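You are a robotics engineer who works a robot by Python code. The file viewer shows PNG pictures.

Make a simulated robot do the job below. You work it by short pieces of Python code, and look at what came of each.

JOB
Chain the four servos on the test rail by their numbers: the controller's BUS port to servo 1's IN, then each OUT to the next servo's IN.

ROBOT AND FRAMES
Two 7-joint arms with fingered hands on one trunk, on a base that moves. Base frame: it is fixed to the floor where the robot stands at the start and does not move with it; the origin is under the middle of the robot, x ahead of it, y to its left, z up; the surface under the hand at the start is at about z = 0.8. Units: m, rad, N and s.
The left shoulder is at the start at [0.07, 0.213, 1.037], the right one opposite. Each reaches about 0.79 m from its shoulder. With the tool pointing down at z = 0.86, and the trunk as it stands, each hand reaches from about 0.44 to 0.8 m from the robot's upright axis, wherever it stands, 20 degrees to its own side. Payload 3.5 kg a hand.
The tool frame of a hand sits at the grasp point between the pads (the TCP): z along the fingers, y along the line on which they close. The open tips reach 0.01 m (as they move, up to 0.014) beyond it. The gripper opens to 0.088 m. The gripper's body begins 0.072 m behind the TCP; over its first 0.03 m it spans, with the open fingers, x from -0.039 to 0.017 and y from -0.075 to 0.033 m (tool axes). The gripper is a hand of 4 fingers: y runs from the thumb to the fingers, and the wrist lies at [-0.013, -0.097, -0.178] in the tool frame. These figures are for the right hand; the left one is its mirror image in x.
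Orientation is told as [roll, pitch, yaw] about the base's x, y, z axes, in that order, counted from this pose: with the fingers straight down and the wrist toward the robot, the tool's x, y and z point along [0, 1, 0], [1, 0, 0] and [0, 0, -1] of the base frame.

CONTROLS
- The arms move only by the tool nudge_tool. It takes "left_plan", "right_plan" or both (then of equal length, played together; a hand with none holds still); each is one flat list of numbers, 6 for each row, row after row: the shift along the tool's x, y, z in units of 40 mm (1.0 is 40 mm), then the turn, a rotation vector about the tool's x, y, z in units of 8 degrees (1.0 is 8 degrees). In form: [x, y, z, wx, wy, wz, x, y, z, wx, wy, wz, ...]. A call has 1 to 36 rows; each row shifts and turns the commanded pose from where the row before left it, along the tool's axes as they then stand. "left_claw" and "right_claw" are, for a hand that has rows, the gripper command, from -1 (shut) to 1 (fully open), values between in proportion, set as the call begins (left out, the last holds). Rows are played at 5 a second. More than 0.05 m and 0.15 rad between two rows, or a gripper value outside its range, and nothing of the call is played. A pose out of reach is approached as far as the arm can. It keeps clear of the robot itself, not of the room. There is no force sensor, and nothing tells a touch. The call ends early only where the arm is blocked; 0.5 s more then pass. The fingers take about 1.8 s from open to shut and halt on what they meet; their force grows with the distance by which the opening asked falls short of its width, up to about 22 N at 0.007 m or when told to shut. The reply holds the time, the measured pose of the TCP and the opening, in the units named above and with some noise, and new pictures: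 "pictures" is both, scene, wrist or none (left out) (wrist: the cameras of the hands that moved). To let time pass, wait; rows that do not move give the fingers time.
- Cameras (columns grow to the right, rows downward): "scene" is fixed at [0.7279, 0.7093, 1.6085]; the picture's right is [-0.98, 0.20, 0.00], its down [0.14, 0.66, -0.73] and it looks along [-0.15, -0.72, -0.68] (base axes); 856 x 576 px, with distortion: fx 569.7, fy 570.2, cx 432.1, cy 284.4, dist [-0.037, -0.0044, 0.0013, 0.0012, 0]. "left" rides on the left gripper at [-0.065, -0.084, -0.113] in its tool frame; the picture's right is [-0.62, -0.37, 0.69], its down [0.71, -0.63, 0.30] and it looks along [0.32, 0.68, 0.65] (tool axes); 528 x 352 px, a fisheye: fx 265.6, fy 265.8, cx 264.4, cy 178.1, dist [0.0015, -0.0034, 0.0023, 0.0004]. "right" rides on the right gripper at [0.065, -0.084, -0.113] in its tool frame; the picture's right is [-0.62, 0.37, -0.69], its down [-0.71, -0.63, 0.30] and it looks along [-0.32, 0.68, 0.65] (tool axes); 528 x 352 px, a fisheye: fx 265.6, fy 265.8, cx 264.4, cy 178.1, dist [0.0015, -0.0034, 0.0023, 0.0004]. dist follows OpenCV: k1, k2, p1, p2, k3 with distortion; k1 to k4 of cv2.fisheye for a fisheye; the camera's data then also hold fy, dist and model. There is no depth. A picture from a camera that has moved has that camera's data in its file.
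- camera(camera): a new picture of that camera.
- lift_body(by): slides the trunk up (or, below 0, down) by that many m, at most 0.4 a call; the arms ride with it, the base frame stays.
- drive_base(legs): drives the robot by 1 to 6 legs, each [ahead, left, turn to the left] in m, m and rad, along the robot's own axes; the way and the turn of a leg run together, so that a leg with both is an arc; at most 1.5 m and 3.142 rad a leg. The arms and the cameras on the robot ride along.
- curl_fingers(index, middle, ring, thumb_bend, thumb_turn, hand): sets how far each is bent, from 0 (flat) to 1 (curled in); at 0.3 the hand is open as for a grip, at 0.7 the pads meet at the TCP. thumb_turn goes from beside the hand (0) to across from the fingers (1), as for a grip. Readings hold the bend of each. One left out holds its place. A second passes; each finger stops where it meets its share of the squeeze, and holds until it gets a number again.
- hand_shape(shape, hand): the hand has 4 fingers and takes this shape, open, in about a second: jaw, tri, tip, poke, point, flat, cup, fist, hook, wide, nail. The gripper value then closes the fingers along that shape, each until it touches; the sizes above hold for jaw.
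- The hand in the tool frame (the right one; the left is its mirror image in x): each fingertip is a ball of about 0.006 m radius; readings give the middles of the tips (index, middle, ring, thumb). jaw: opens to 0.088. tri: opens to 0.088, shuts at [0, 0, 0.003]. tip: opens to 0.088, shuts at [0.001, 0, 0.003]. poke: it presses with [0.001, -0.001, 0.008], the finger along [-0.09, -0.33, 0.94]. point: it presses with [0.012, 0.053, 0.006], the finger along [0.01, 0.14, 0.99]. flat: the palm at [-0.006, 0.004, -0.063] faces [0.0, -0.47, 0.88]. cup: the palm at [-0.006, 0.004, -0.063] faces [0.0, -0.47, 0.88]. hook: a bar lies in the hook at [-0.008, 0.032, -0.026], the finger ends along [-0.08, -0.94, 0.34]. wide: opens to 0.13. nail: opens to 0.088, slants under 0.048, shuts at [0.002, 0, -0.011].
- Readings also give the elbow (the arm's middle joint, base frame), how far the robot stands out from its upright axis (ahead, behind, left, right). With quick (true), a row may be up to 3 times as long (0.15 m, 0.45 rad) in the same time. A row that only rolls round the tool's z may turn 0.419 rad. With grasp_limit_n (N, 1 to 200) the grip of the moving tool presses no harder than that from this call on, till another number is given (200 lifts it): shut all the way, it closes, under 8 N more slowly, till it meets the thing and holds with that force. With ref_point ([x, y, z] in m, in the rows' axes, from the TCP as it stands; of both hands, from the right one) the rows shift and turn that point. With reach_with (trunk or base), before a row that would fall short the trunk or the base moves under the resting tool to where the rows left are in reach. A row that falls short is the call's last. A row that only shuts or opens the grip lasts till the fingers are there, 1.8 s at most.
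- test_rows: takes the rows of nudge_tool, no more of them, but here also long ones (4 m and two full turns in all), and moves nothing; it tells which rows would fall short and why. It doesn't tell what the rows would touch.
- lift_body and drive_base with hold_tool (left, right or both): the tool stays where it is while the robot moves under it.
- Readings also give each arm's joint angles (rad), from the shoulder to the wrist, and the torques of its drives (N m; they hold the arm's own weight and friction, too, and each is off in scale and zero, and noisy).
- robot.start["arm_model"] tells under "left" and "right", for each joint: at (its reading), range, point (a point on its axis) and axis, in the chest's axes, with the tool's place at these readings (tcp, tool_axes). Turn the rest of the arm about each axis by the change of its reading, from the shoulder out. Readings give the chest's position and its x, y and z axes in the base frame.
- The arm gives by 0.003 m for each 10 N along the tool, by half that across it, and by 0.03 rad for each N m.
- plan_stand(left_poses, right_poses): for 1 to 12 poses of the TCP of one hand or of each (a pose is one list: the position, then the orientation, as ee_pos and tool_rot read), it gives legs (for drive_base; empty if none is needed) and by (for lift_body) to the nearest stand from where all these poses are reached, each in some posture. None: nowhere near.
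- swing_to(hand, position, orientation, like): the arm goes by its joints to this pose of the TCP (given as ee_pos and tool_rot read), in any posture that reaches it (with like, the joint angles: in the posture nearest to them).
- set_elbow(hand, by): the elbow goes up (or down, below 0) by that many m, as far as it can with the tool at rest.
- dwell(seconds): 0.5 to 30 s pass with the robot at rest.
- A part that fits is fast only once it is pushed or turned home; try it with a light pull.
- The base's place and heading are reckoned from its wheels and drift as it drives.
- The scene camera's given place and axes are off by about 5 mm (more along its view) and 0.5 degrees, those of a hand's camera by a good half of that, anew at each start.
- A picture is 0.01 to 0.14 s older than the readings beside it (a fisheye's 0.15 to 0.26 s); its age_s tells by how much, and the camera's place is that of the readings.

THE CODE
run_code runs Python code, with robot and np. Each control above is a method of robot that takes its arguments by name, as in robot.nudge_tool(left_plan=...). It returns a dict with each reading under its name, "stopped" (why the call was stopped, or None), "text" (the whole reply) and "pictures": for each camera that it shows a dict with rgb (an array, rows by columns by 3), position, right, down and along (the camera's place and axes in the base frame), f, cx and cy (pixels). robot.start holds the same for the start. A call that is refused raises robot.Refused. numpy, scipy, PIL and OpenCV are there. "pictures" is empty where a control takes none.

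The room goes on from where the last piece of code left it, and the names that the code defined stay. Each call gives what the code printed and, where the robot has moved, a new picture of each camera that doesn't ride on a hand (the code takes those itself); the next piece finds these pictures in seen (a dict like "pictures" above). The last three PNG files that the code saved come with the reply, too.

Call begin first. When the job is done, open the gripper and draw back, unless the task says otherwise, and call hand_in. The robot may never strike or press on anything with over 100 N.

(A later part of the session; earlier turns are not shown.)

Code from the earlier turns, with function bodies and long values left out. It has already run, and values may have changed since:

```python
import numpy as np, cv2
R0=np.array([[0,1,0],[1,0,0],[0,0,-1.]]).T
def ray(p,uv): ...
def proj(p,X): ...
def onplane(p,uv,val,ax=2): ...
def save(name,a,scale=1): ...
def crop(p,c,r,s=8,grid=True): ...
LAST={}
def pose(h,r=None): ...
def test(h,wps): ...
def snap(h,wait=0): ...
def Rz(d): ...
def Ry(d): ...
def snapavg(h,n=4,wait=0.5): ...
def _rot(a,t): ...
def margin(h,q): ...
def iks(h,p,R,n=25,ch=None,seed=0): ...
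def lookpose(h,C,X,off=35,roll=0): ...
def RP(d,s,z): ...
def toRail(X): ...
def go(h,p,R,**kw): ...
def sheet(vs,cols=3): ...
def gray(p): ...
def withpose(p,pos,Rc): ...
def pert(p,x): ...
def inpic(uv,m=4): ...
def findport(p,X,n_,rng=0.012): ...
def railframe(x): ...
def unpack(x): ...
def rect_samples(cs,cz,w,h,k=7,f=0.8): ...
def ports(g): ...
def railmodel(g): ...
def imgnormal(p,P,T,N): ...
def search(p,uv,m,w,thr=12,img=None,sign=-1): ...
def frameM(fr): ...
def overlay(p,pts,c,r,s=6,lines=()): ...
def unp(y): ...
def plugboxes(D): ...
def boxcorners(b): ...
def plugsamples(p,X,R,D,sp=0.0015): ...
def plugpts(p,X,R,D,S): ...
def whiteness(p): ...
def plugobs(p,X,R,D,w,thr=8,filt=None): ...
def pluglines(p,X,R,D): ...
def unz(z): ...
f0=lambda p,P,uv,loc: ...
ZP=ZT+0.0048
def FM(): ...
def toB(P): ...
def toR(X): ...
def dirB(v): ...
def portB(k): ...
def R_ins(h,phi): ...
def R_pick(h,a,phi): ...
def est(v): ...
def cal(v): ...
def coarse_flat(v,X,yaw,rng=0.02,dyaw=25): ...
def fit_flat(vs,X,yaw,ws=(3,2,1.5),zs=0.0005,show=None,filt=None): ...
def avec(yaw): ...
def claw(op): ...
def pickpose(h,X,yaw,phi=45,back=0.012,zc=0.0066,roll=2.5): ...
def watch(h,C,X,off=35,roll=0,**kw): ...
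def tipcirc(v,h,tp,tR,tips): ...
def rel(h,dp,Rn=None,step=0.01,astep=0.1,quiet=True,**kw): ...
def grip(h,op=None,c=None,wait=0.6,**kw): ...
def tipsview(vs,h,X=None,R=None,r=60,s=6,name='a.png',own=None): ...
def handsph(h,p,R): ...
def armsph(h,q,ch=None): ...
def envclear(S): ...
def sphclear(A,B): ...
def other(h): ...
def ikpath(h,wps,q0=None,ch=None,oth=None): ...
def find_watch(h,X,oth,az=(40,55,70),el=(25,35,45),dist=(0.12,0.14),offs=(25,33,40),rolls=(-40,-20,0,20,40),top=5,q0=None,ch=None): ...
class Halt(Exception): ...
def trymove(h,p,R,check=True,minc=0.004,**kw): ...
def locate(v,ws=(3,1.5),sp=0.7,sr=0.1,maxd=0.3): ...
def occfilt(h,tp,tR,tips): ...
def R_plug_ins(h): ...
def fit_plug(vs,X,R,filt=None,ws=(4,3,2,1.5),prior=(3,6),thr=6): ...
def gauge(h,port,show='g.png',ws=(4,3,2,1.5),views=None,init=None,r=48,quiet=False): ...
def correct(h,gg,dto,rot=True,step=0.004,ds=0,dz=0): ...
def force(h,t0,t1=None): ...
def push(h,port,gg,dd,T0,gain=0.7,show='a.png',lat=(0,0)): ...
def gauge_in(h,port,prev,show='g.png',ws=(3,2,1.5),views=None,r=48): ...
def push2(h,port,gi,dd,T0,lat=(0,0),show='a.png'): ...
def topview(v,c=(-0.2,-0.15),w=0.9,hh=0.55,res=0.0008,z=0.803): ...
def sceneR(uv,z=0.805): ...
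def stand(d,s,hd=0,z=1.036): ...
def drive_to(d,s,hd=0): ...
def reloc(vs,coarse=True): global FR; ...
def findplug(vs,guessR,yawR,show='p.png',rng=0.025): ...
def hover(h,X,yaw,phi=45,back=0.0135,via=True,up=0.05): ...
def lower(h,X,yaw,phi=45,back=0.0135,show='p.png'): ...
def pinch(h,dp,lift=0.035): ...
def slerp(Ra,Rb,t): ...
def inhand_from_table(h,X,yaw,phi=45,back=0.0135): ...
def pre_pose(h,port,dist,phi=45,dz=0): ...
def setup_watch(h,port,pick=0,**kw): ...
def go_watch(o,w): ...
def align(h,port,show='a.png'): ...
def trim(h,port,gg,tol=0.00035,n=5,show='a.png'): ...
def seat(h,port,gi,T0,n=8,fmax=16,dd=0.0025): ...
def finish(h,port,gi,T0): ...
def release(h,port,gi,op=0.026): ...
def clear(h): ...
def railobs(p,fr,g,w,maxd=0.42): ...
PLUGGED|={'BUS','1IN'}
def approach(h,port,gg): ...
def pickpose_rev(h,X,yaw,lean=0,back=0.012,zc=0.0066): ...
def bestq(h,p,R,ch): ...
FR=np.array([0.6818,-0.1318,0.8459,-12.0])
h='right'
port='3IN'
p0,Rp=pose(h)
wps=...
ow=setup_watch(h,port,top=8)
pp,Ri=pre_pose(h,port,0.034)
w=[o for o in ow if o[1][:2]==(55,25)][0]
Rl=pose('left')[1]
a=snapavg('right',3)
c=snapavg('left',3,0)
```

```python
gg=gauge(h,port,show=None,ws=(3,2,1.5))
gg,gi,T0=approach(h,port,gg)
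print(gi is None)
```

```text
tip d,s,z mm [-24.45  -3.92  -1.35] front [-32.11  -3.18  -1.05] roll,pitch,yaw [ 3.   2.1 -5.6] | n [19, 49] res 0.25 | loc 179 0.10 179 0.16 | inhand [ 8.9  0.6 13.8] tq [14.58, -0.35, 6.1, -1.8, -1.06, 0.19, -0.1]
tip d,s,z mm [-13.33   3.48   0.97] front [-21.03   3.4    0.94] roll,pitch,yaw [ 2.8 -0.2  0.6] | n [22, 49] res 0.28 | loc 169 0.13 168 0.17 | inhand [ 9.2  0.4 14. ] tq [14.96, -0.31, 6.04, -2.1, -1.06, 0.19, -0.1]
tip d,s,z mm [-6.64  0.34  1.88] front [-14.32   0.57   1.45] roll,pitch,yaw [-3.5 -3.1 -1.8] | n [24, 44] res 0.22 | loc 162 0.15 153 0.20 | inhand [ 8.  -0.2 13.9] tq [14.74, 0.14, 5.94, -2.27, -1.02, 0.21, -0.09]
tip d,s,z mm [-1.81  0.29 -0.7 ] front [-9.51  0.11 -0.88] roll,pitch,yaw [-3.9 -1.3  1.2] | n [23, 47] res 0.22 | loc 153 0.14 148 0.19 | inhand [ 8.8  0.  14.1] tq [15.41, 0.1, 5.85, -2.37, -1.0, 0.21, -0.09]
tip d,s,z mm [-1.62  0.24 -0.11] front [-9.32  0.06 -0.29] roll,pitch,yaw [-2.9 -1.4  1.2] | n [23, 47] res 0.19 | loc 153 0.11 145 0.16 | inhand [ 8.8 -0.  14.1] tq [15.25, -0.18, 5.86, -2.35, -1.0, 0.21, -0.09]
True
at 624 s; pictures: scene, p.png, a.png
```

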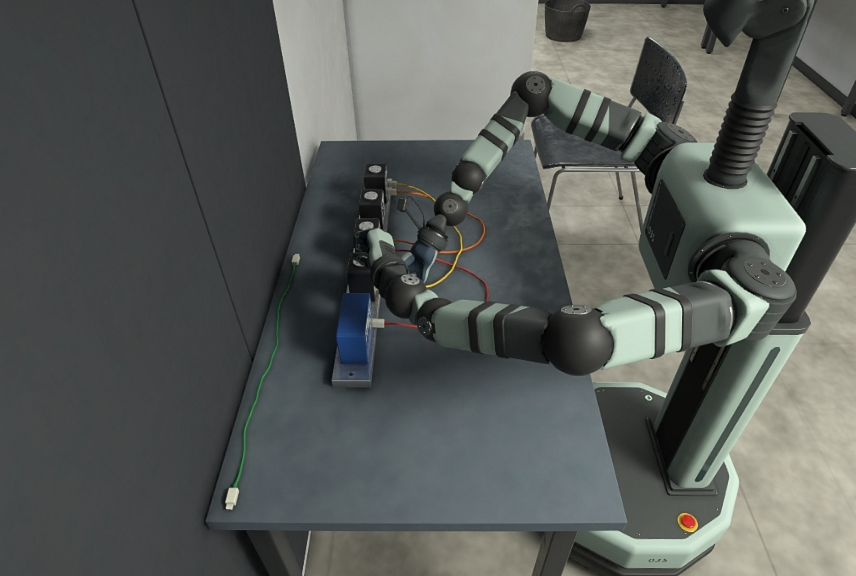

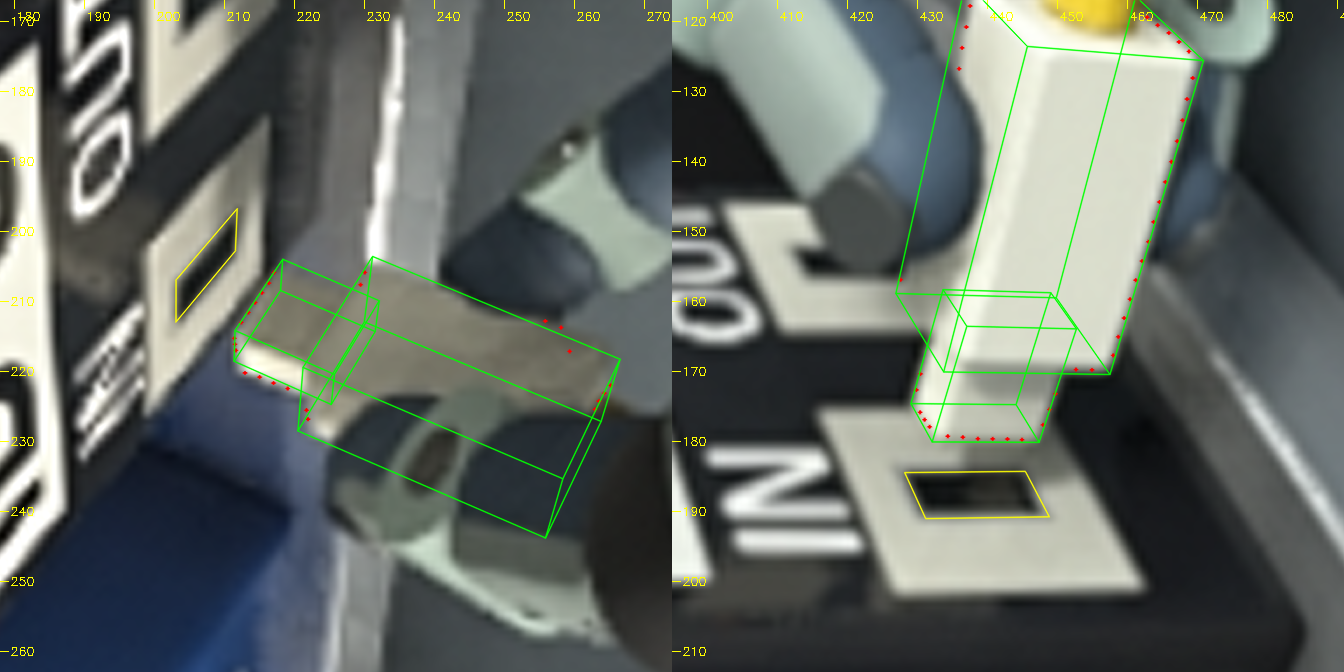

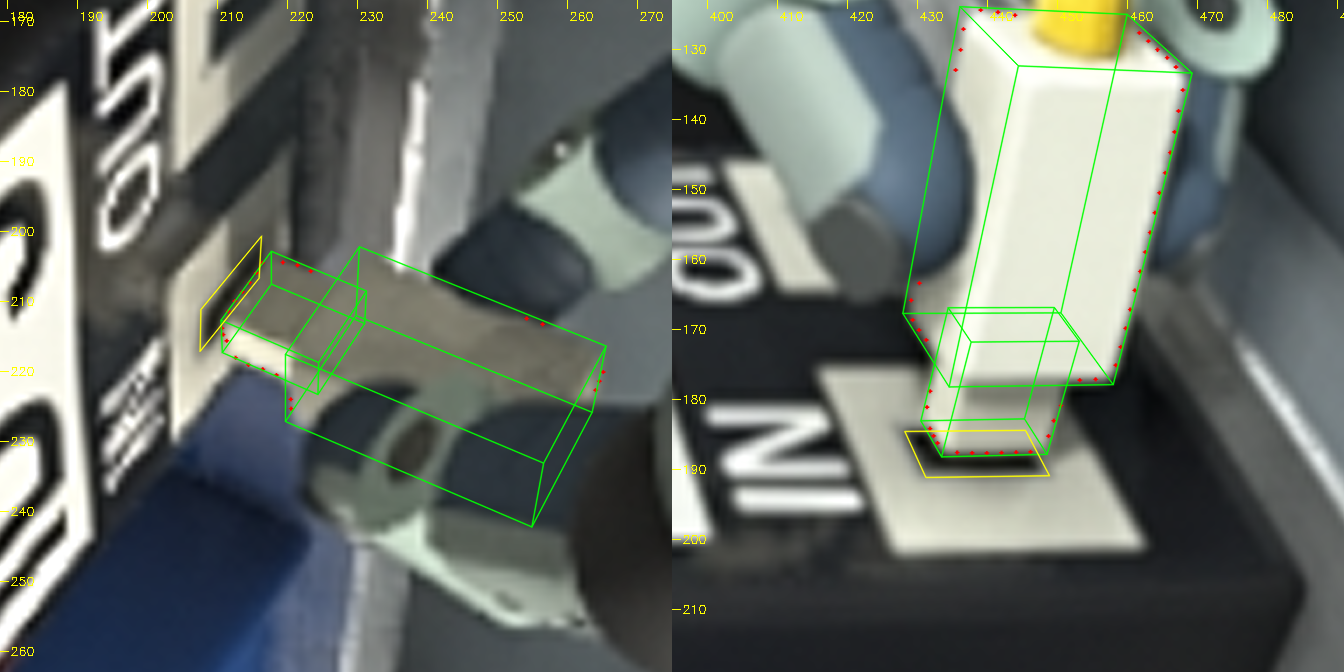

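```python
gi=dict(gg); gi['tip']=np.array([0.0005,0,0]); gi=push2(h,port,gi,0.0045,T0,show='b.png')
```

```text
gap mm 6.56 s,z [-0.07  0.03] roll,pitch,yaw [ 0.1 -1.3  0.4] | n 36 score 29 | loc 128 0.16 | inhand [ 8.9 -0.1 12.8] tq [15.11, 0.2, 5.55, -3.17, -0.88, 0.47, -0.04]
   force [ 2.2  0.1 -0.8] tips [0.0009, 0.0093, 0.0029] [0.0019, -0.0103, 0.0032]
at 625 s; pictures: scene, b.png
```

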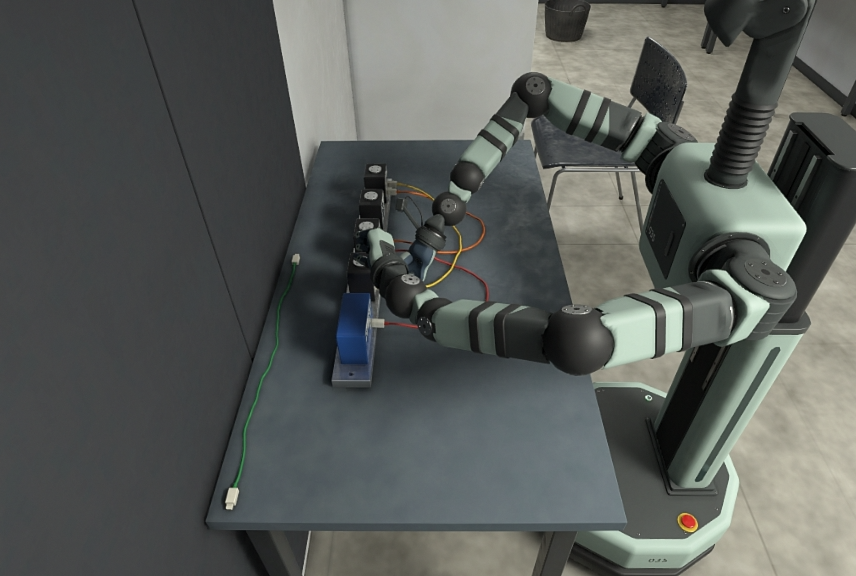

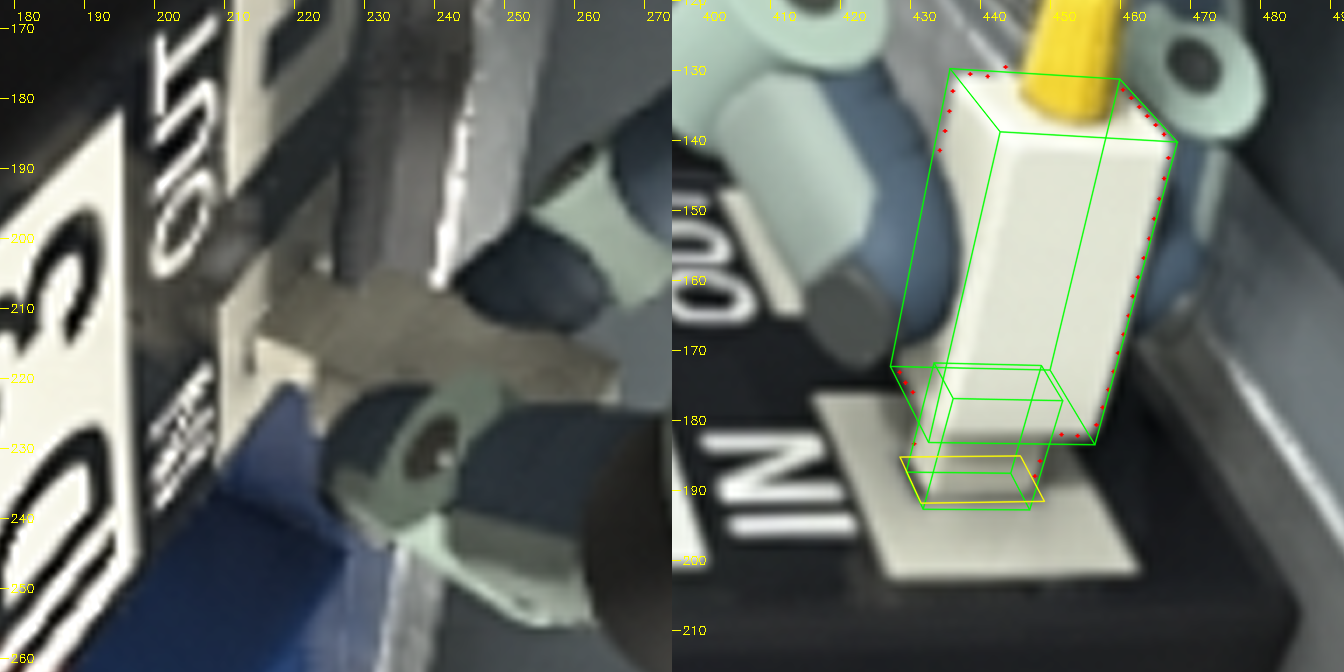

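```python
gi=seat(h,port,gi,T0)
```

```text
gap mm 6.94 s,z [-0.07  0.04] roll,pitch,yaw [-0.7  1.2 -1.5] | n 37 score 32 | loc 123 0.17 | inhand [ 8.1 -0.3 12.3] tq [16.05, 0.53, 5.87, -4.72, -1.05, 1.01, 0.02]
   force [ 5.9  0.8 -0.7] tips [0.0014, 0.0101, 0.0032] [0.0027, -0.0103, 0.0024]
gap mm 4.75 s,z [-0.07  0.03] roll,pitch,yaw [ 0.3 -2.7 -0.1] | n 33 score 28 | loc 129 0.19 | inhand [ 8.2  0.1 12.4] tq [16.57, 1.0, 6.06, -4.62, -1.04, 1.13, 0.05]
   force [ 5.2 -0.5  0.5] tips [0.0014, 0.0101, 0.0032] [0.0027, -0.0103, 0.0024]
gap mm 4.45 s,z [-0.09  0.06] roll,pitch,yaw [-1.  -1.6 -1.4] | n 31 score 25 | loc 126 0.16 | inhand [ 7.8 -0.2 11.9] tq [16.79, 0.93, 6.23, -6.35, -1.27, 1.55, 0.06]
   force [ 9.7  1.6 -0.4] tips [0.0014, 0.0101, 0.0032] [0.0011, -0.01, 0.0023]
gap mm 4.15 s,z [-0.08  0.05] roll,pitch,yaw [-1.5 -2.4 -1.5] | n 31 score 26 | loc 125 0.18 | inhand [ 7.5 -1.  11.8] tq [17.16, 1.39, 6.34, -7.11, -1.32, 1.84, 0.07]
   force [11.1  1.3 -0. ] tips [0.0014, 0.0101, 0.0032] [0.0011, -0.01, 0.0023]
gap mm 2.17 s,z [-0.09  0.08] roll,pitch,yaw [-0.7 -2.8  0.1] | n 31 score 25 | loc 123 0.20 | inhand [ 7.1  0.3 10.8] tq [17.53, 1.07, 6.4, -7.41, -1.29, 1.92, 0.12]
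   force [12.1  1.7 -0.5] tips [0.0014, 0.0101, 0.0032] [0.0017, -0.0104, 0.0018]
gap mm -0.31 s,z [-0.1   0.14] roll,pitch,yaw [1.7 0.1 1.5] | n 27 score 26 | loc 106 0.14 | inhand [ 7.3  0.1 12.3] tq [17.95, 2.25, 5.9, -8.51, -1.12, 2.35, 0.14]
   force [13.3  0.   0.2] tips [0.0014, 0.0101, 0.0032] [0.0025, -0.0098, 0.0019]
at 634 s; pictures: scene, a.png
```

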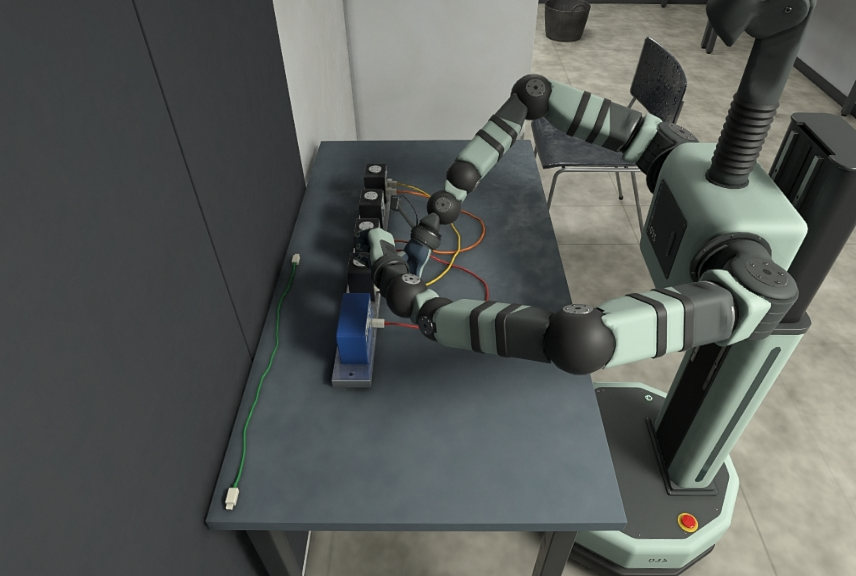

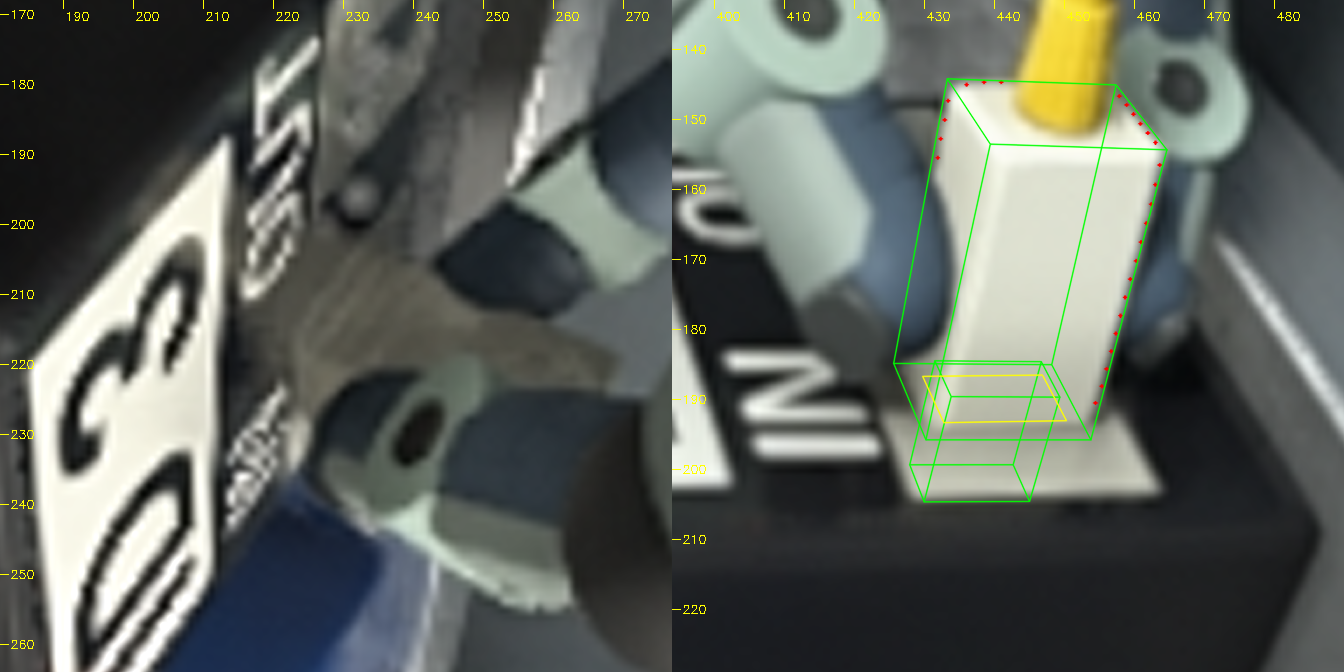

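```python
gi=finish(h,port,gi,T0)
```

```text
gap mm -0.39 s,z [-0.09  0.14] roll,pitch,yaw [1.2 0.3 1.4] | n 28 score 27 | loc 108 0.16 | inhand [ 7.3  0.9 11.6] tq [18.45, 3.55, 5.84, -9.69, -1.11, 2.79, 0.19]
   force [14.4 -1.6  1.4] tips [-0.0007, 0.0102, 0.0035] [0.0019, -0.01, 0.0022]
gap mm -0.42 s,z [-0.1   0.15] roll,pitch,yaw [1.5 0.6 1.4] | n 28 score 26 | loc 107 0.16 | inhand [ 6.9  0.7 12.4] tq [18.24, 2.86, 5.78, -7.66, -1.05, 2.09, 0.11]
   force [ 9.1 -2.5  2.2] tips [-0.0007, 0.0102, 0.0035] [0.0021, -0.0097, 0.0029]
gap mm -0.43 s,z [-0.11  0.16] roll,pitch,yaw [1.9 1.  2. ] | n 26 score 24 | loc 108 0.14 | inhand [ 8.3  0.2 13. ] tq [16.59, 1.36, 5.87, -4.16, -1.05, 0.83, -0.01]
   force [ 1.6 -2.1  2. ] tips [0.0014, 0.0098, 0.0029] [0.0021, -0.0098, 0.0027]
gap mm -0.19 s,z [-0.12  0.19] roll,pitch,yaw [2.6 1.7 2.9] | n 27 score 22 | loc 101 0.18 | inhand [ 8.8  1.  12.9] tq [16.0, 1.32, 5.39, -2.94, -0.75, 0.39, -0.04]
   force [-2.1 -3.5  2. ] tips [0.0011, 0.0096, 0.0045] [0.0021, -0.0098, 0.0027]
gap mm -0.20 s,z [-0.12  0.19] roll,pitch,yaw [2.4 1.1 2.8] | n 27 score 23 | loc 107 0.14 | inhand [ 7.5  0.1 12.4] tq [15.82, 1.61, 5.02, -5.05, -0.62, 1.1, 0.04]
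   force [ 4.8 -1.7 -0.4] tips [0.0009, 0.0101, 0.003] [0.0012, -0.0096, 0.0021]
at 641 s; pictures: scene, b.png
```

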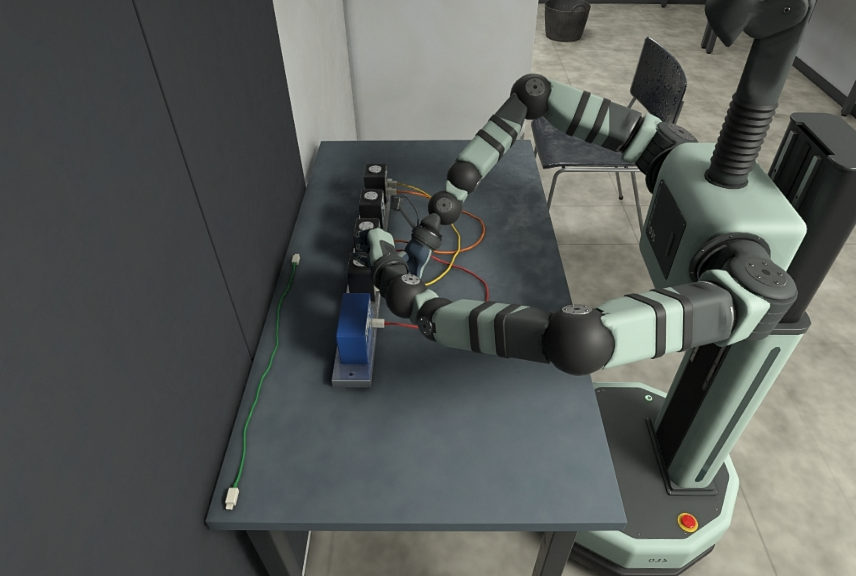

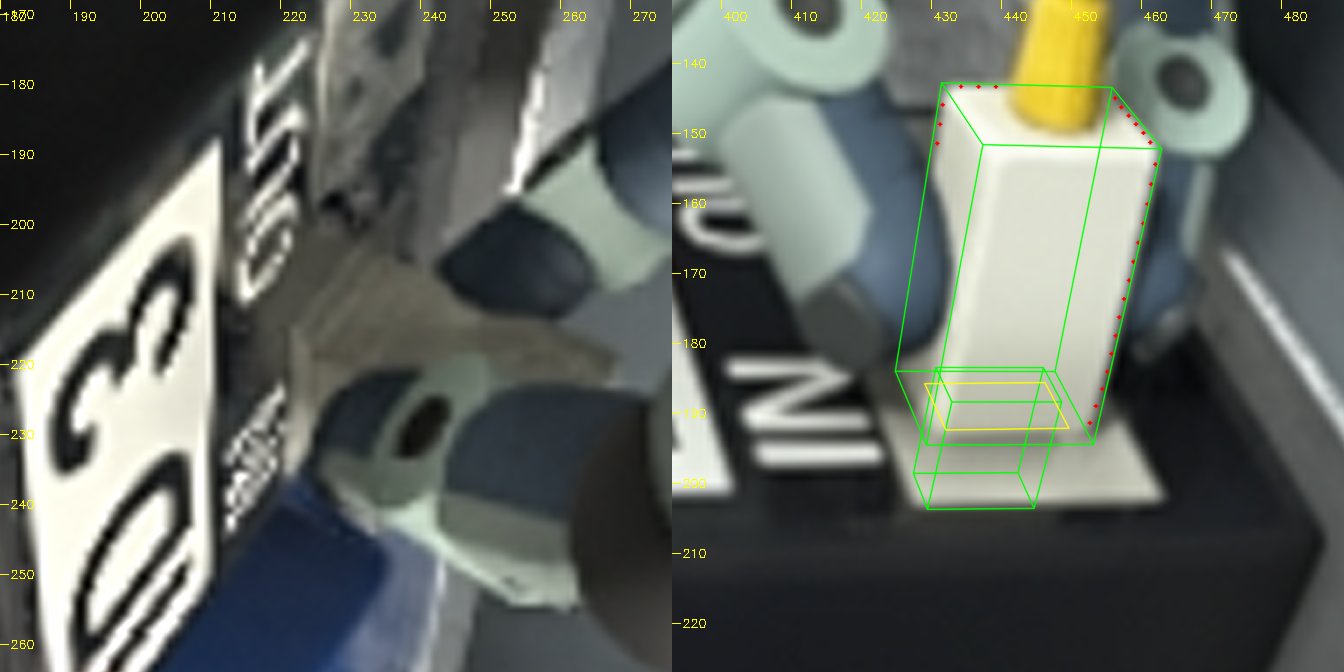

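```python
gi=release(h,port,gi); PLUGGED.add(port)
```

```text
gap mm 0.20 s,z [-0.11  0.19] roll,pitch,yaw [0.8 1.5 1.8] | n 38 score 29 | loc 136 0.15 | inhand [-6.9 27.4 43.4] tq [14.62, -0.99, 5.89, -2.47, -1.01, 0.2, -0.09]
at 647 s; pictures: scene, a.png, b.png
```

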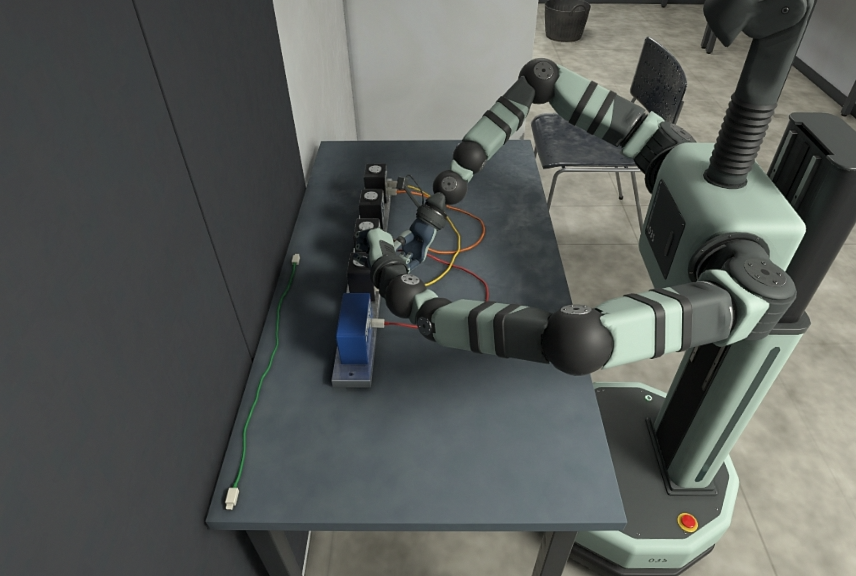

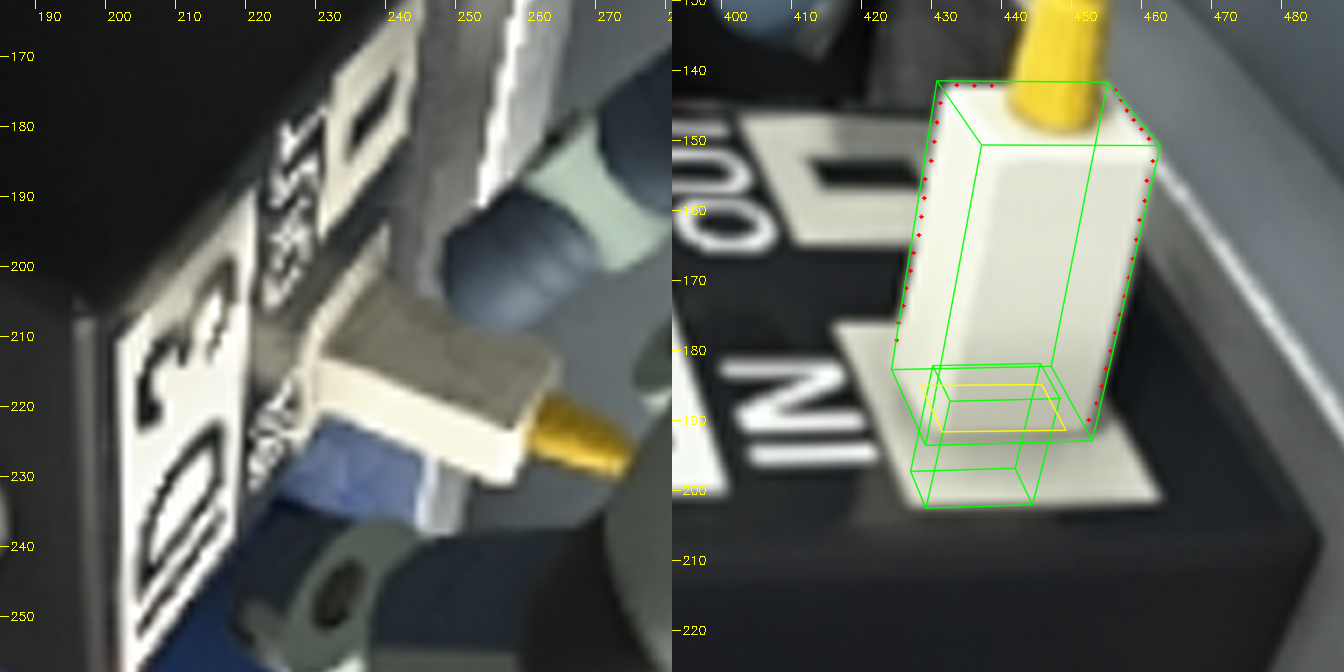

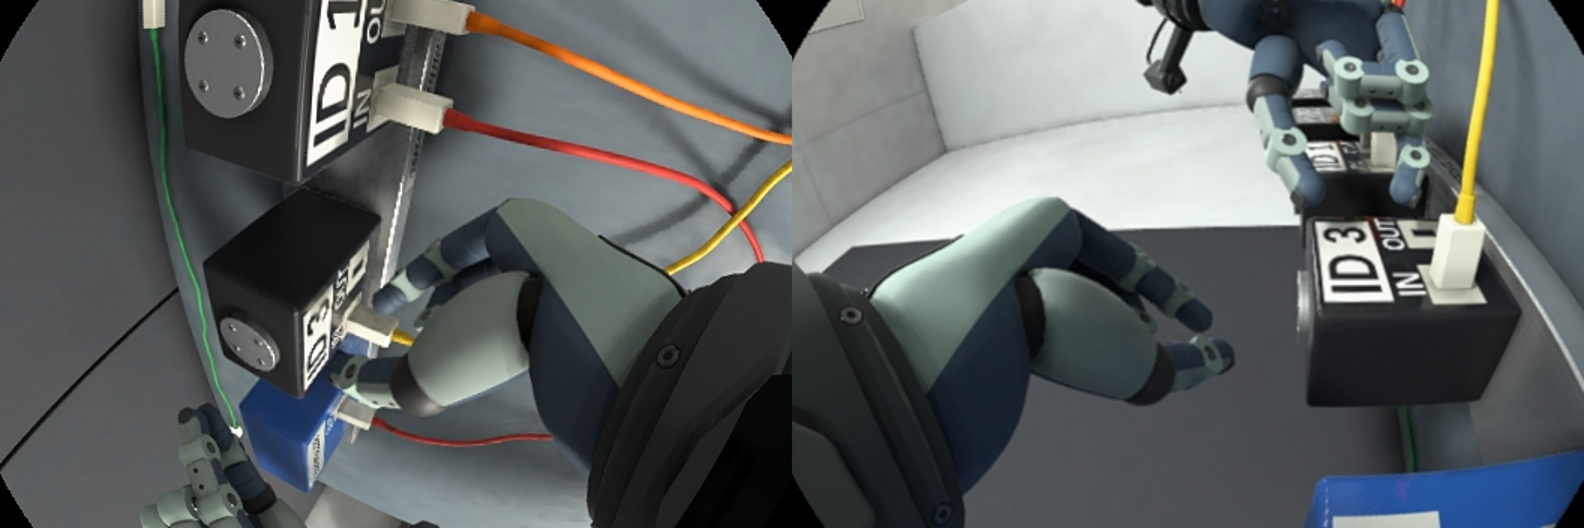

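```python
sg=-1
rel('left',dirB([-0.05,0.06,0.08]),step=0.03)
rel('right',dirB([-0.02,-0.02,0.09]),step=0.02)
a=snapavg('right',3); c=snapavg('left',3,0); save('a.png',np.hstack([a['rgb'],c['rgb']]),1.5)
print(toR(pose('left')[0]),toR(pose('right')[0]))
```

```text
[-0.026   0.0593  1.0173] [-0.0438 -0.0533  0.9666]
at 650 s; pictures: scene, a.png
```

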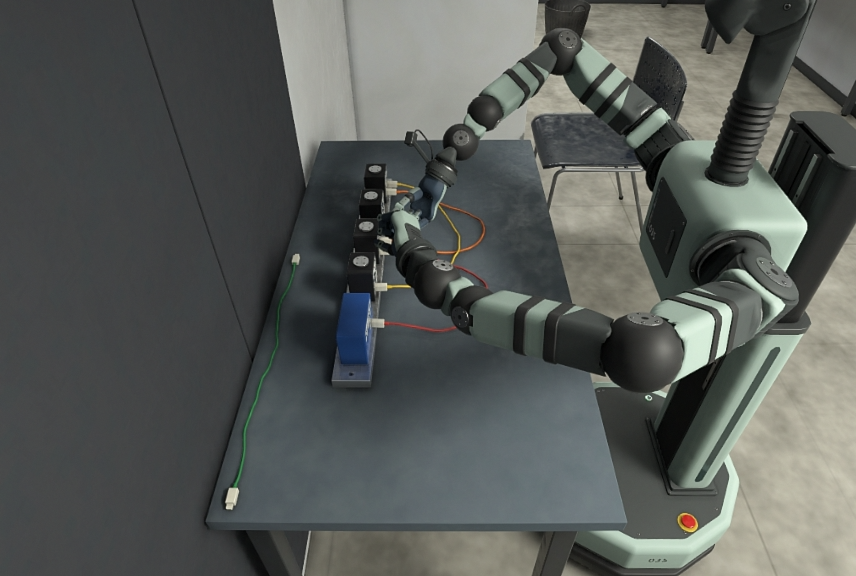

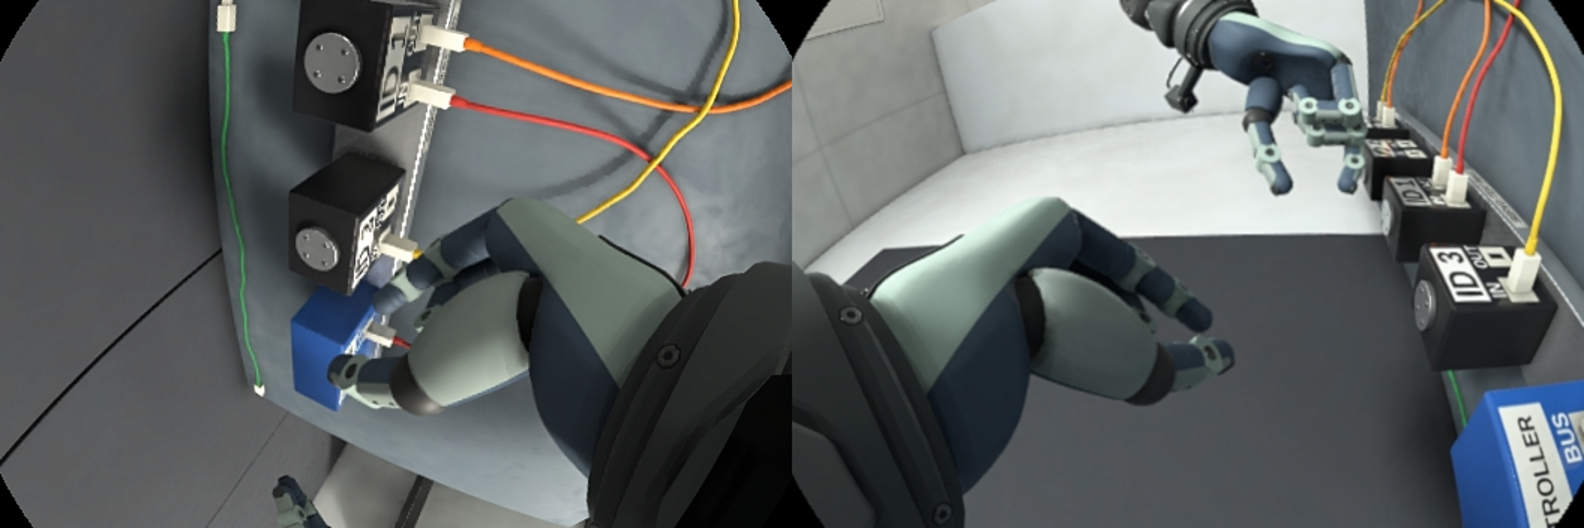

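```python
sc=snap('scene'); ca=cal(a)
def vplane(p,uvs):
    ds=ray(p,uvs); o=toR(p['position']); M=FM()[1]; dd=ds@M; dd=dd[:,:2]/np.linalg.norm(dd[:,:2],axis=1)[:,None]; return o[:2],dd
o1,d1=vplane(sc,[(134,2),(190,172),(250,356)]); o2,d2=vplane(ca,[(3,279),(70,214),(146,168)])
print(o1,d1,o2,d2)
for i in range(3):
    t=np.linalg.solve(np.array([d1[i],-d2[i]]).T,o2-o1); print(o1+t[0]*d1[i])
# table back edge, plugs
for uv in [(140,20),(146,120),(152,200),(166,260)]: print('edge',toR(onplane(ca,uv,0.8)))
print('plugR',toR(onplane(ca,(151,13),0.805)),'plugL',toR(onplane(ca,(173,260),0.805)))
print(sceneR((296,259)),sceneR((232,497)),sceneR((207,523),0.8),sceneR((321,141),0.8), sceneR((625,523),0.8))
save('p.png',np.hstack([crop(sc,(296,262),40,7),crop(sc,(232,497),40,7)]))
```

```text
[-0.1272  0.8273] [[ 0.4513 -0.8924]
 [ 0.4487 -0.8937]
 [ 0.4495 -0.8933]] [-0.0735 -0.1741] [[0.7233 0.6906]
 [0.7215 0.6924]
 [0.6817 0.7316]]
[0.2318 0.1174]
[0.2295 0.1167]
[0.2188 0.1396]
edge [ 0.2145 -0.1203  0.8   ]
edge [0.209  0.0386 0.8   ]
edge [0.2221 0.23   0.8   ]
edge [0.2185 0.4662 0.8   ]
plugR [ 0.1881 -0.132   0.805 ] plugL [0.1864 0.4295 0.805 ]
[ 0.1847 -0.1299  0.805 ] [0.1811 0.4193 0.805 ] [0.2094 0.4574 0.8   ] [ 0.2122 -0.6655  0.8   ] [-0.3974  0.4518  0.8   ]
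at 650 s; pictures: p.png
```

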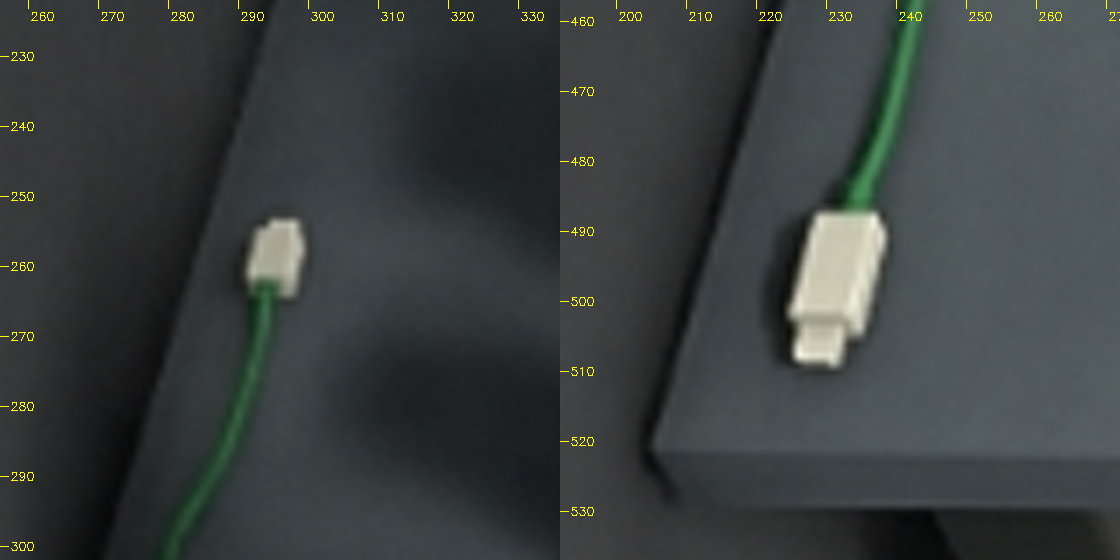

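```python
x,y,t=LAST['robot x, y, heading']; b=toR([x,y,0]); print(b)
L=[]
for dd in (0,0.05,0.10,0.15):
    L.append((proj(sc,toB([b[0]+dd,b[1]+0.08,0.25])),proj(sc,toB([b[0]+dd,b[1]+0.08,1.15]))))
L2=[(proj(sc,toB([b[0]-0.05,b[1]+0.08,z])),proj(sc,toB([b[0]+0.2,b[1]+0.08,z]))) for z in (0.25,0.5,0.7,0.8,0.9,1.0,1.1)]
save('p.png',overlay(sc,[],(690,340),170,3,[(L,(255,0,0)),(L2,(0,255,0))]))
WALL=0.228
for d0 in (-0.58,-0.55,-0.52):
    ch=stand(d0,0.10)
    for hh,X,yw in (('left',toB([0.183,0.432,ZP]),FR[3]+90),('right',toB([0.186,-0.143,ZP]),FR[3]-90)):
        p,R=pickpose_rev(hh,X,yw); print(d0,hh,toR(p),bestq(hh,p,R,ch))
```

```text
[-0.6608  0.0119  0.    ]
-0.58 left [0.1837 0.4202 0.8099] None
-0.58 right [ 0.1867 -0.1312  0.8099] None
-0.55 left [0.1837 0.4202 0.8099] (0.49, [1.7, 0.3, 0.2, 0.5, 0.0, -0.6, -0.3])
-0.55 right [ 0.1867 -0.1312  0.8099] (0.47, [1.8, 0.1, 0.0, 0.7, -0.0, -0.5, -0.1])
-0.52 left [0.1837 0.4202 0.8099] (0.74, [1.8, 0.5, 0.9, 0.8, 0.7, -0.2, -1.0])
-0.52 right [ 0.1867 -0.1312  0.8099] (0.75, [1.8, 0.3, 0.9, 0.9, 0.7, -0.2, -0.8])
at 650 s; pictures: p.png
```

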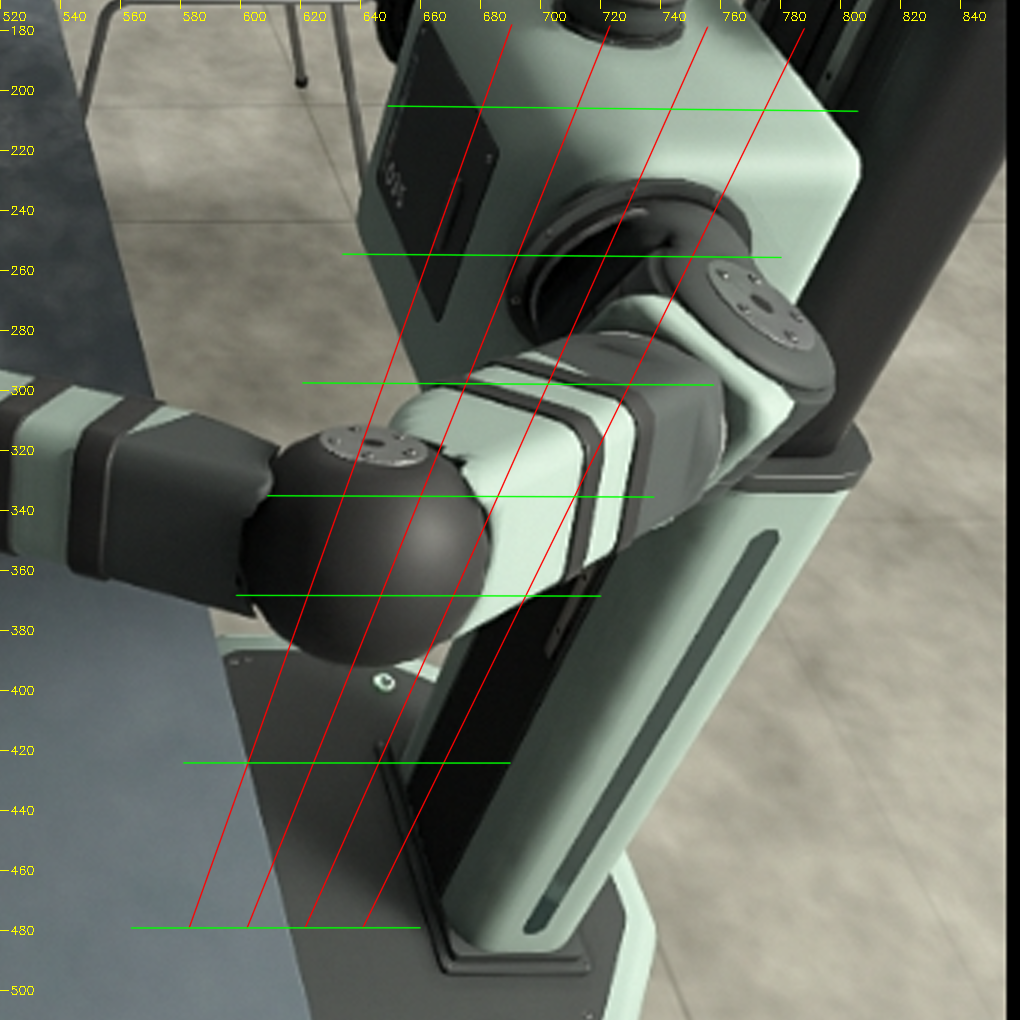

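```python
def onS(p,uv,s):
    o=toR(p['position']); d=ray(p,uv)[0]@FM()[1]; return o+d*(s-o[1])/d[1]
for s_ in (-0.10,-0.13,-0.15): print(onS(sc,(640,241),b[1]+s_)-[b[0],b[1],0])
Rup=Rz(FR[3])@R0
trymove('right',toB([-0.1,-0.12,1.04]),slerp(pose('right')[1],Rup,0.5),step=0.03)
trymove('right',toB([-0.12,-0.15,1.05]),Rup,step=0.03)
trymove('left',toB([-0.12,0.25,1.06]),slerp(pose('left')[1],Rup,0.6))
trymove('left',toB([-0.16,0.33,1.06]),Rup)
for yaw in (0,-20,20):
  for pit in (0,20,35):
    R=Rz(FR[3]+yaw)@Ry(pit)@R0; p=toB([-0.44,0.47,0.95])
    print(yaw,pit,test('left',[(p,R)])[:60],np.round(ikpath('left',[(p,R)])[1:],3))
```

```text
[ 0.1149 -0.1     0.8875]
[ 0.1011 -0.13    0.8639]
[ 0.092  -0.15    0.8481]
right at [ 0.5574 -0.223   1.0415] err mm [-1.5  0.2  1.5] deg [0.1 0.1 0. ] open 0.0246 t 652.9
right at [ 0.535  -0.2473  1.0487] err mm [ 1.9  1.1 -1.3] deg [-0.1 -0.1 -0.1] open 0.0246 t 655.5
left at [0.6172 0.1424 1.0592] err mm [ 1.5 -0.6 -0.8] deg [-0.2 -0.   0. ] open 0.0075 t 658.4
left at [0.5915 0.2317 1.0609] err mm [-1.6  2.2  0.9] deg [0.  0.2 0. ] open 0.0075 t 660.0
0 0 left hand would fall short: row 2, 3, 4 (row 2: joint 1, 5 a [0.175 0.03  0.068 0.314]
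0 20 left hand would fall short: row 2, 3, 4 (row 2: joint 1, 5 a [0.121 0.03  0.142 0.313]
0 35 left hand would fall short: row 2, 3, 4 (row 2: joint 1, 5 a [0.078 0.03  0.137 0.313]
-20 0 left hand would fall short: row 2, 3, 4 (row 2: joint 1, 5 a [0.139 0.03  0.141 0.318]
-20 20 left hand would fall short: row 2, 3, 4 (row 2: joint 1, 5 a [0.114 0.03  0.148 0.316]
-20 35 left hand would fall short: row 2, 3, 4 (row 2: joint 1, 5 a [0.081 0.03  0.132 0.315]
20 0 left hand would fall short: row 2, 3, 4 (row 2: joint 1, 5 a [0.156 0.03  0.075 0.311]
20 20 left hand would fall short: row 2, 3, 4 (row 2: joint 1, 5 a [0.124 0.03  0.134 0.311]
20 35 left hand would fall short: row 2, 3, 4 (row 2: joint 1, 5 a [0.08  0.03  0.137 0.311]
at 660 s; pictures: scene
```

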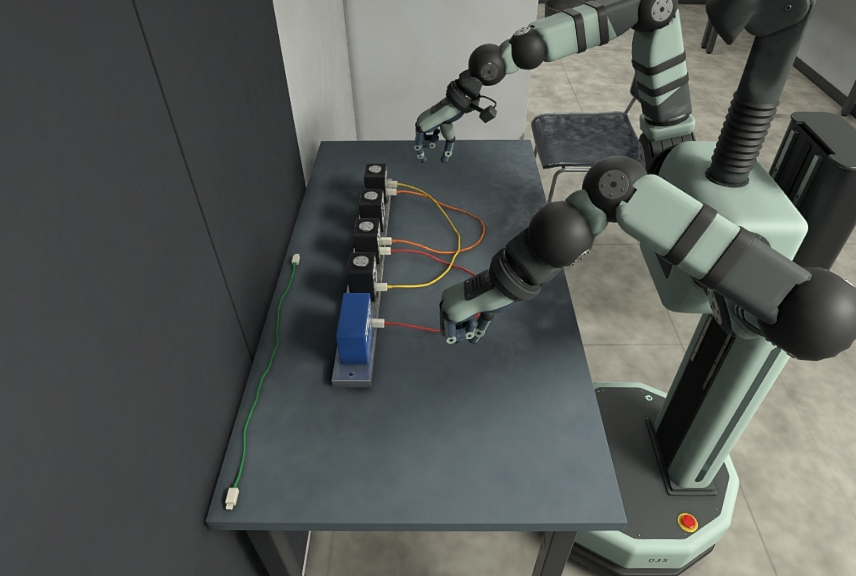

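```python
sc=snap('scene')
L=[(proj(sc,toB([-0.37,0.42,z])),proj(sc,toB([-0.37,0.0,z]))) for z in (0.05,0.2,0.35,0.5,0.65)]
save('p.png',overlay(sc,[],(580,520),120,4,[(L,(255,0,0))]))
for uv in [(541,570),(575,532),(547,532),(566,574)]: print(onS(sc,uv,0.43))
```

```text
[-0.3189  0.43    0.5494]
[-0.3525  0.43    0.7061]
[-0.3077  0.43    0.7061]
[-0.3668  0.43    0.5306]
at 660 s; pictures: p.png
```

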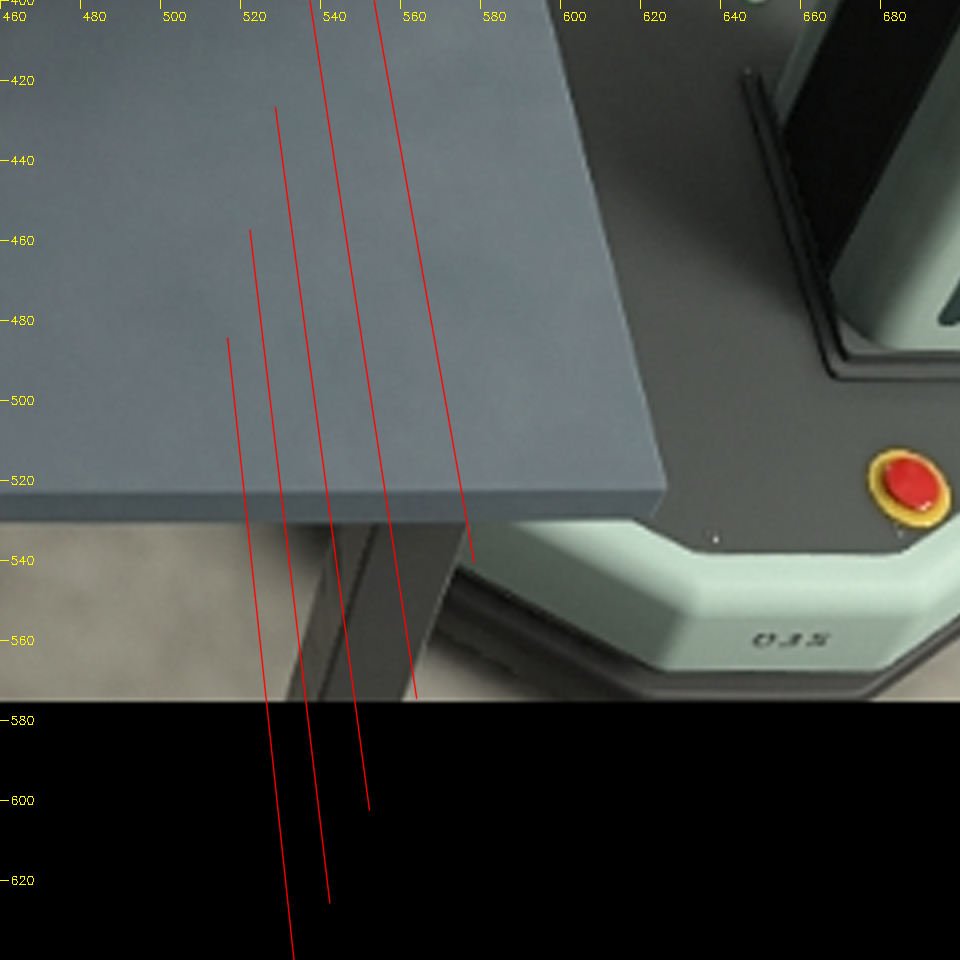

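```python
drive_to(-0.535,0.07)
print(toR(pose('left')[0]),toR(pose('right')[0]),LAST['chest position'])
a=snapavg('right',3); c=snapavg('left',3,0); save('a.png',np.hstack([a['rgb'],c['rgb']]),1.5)
```

```text
stopped None robot [-0.5366  0.0737  0.    ] -0.6288849985009328
[-0.0399  0.3885  1.0609] [ 0.0059 -0.0905  1.0498] [0.1739, 0.056, 1.0357]
at 662 s; pictures: scene, a.png
```

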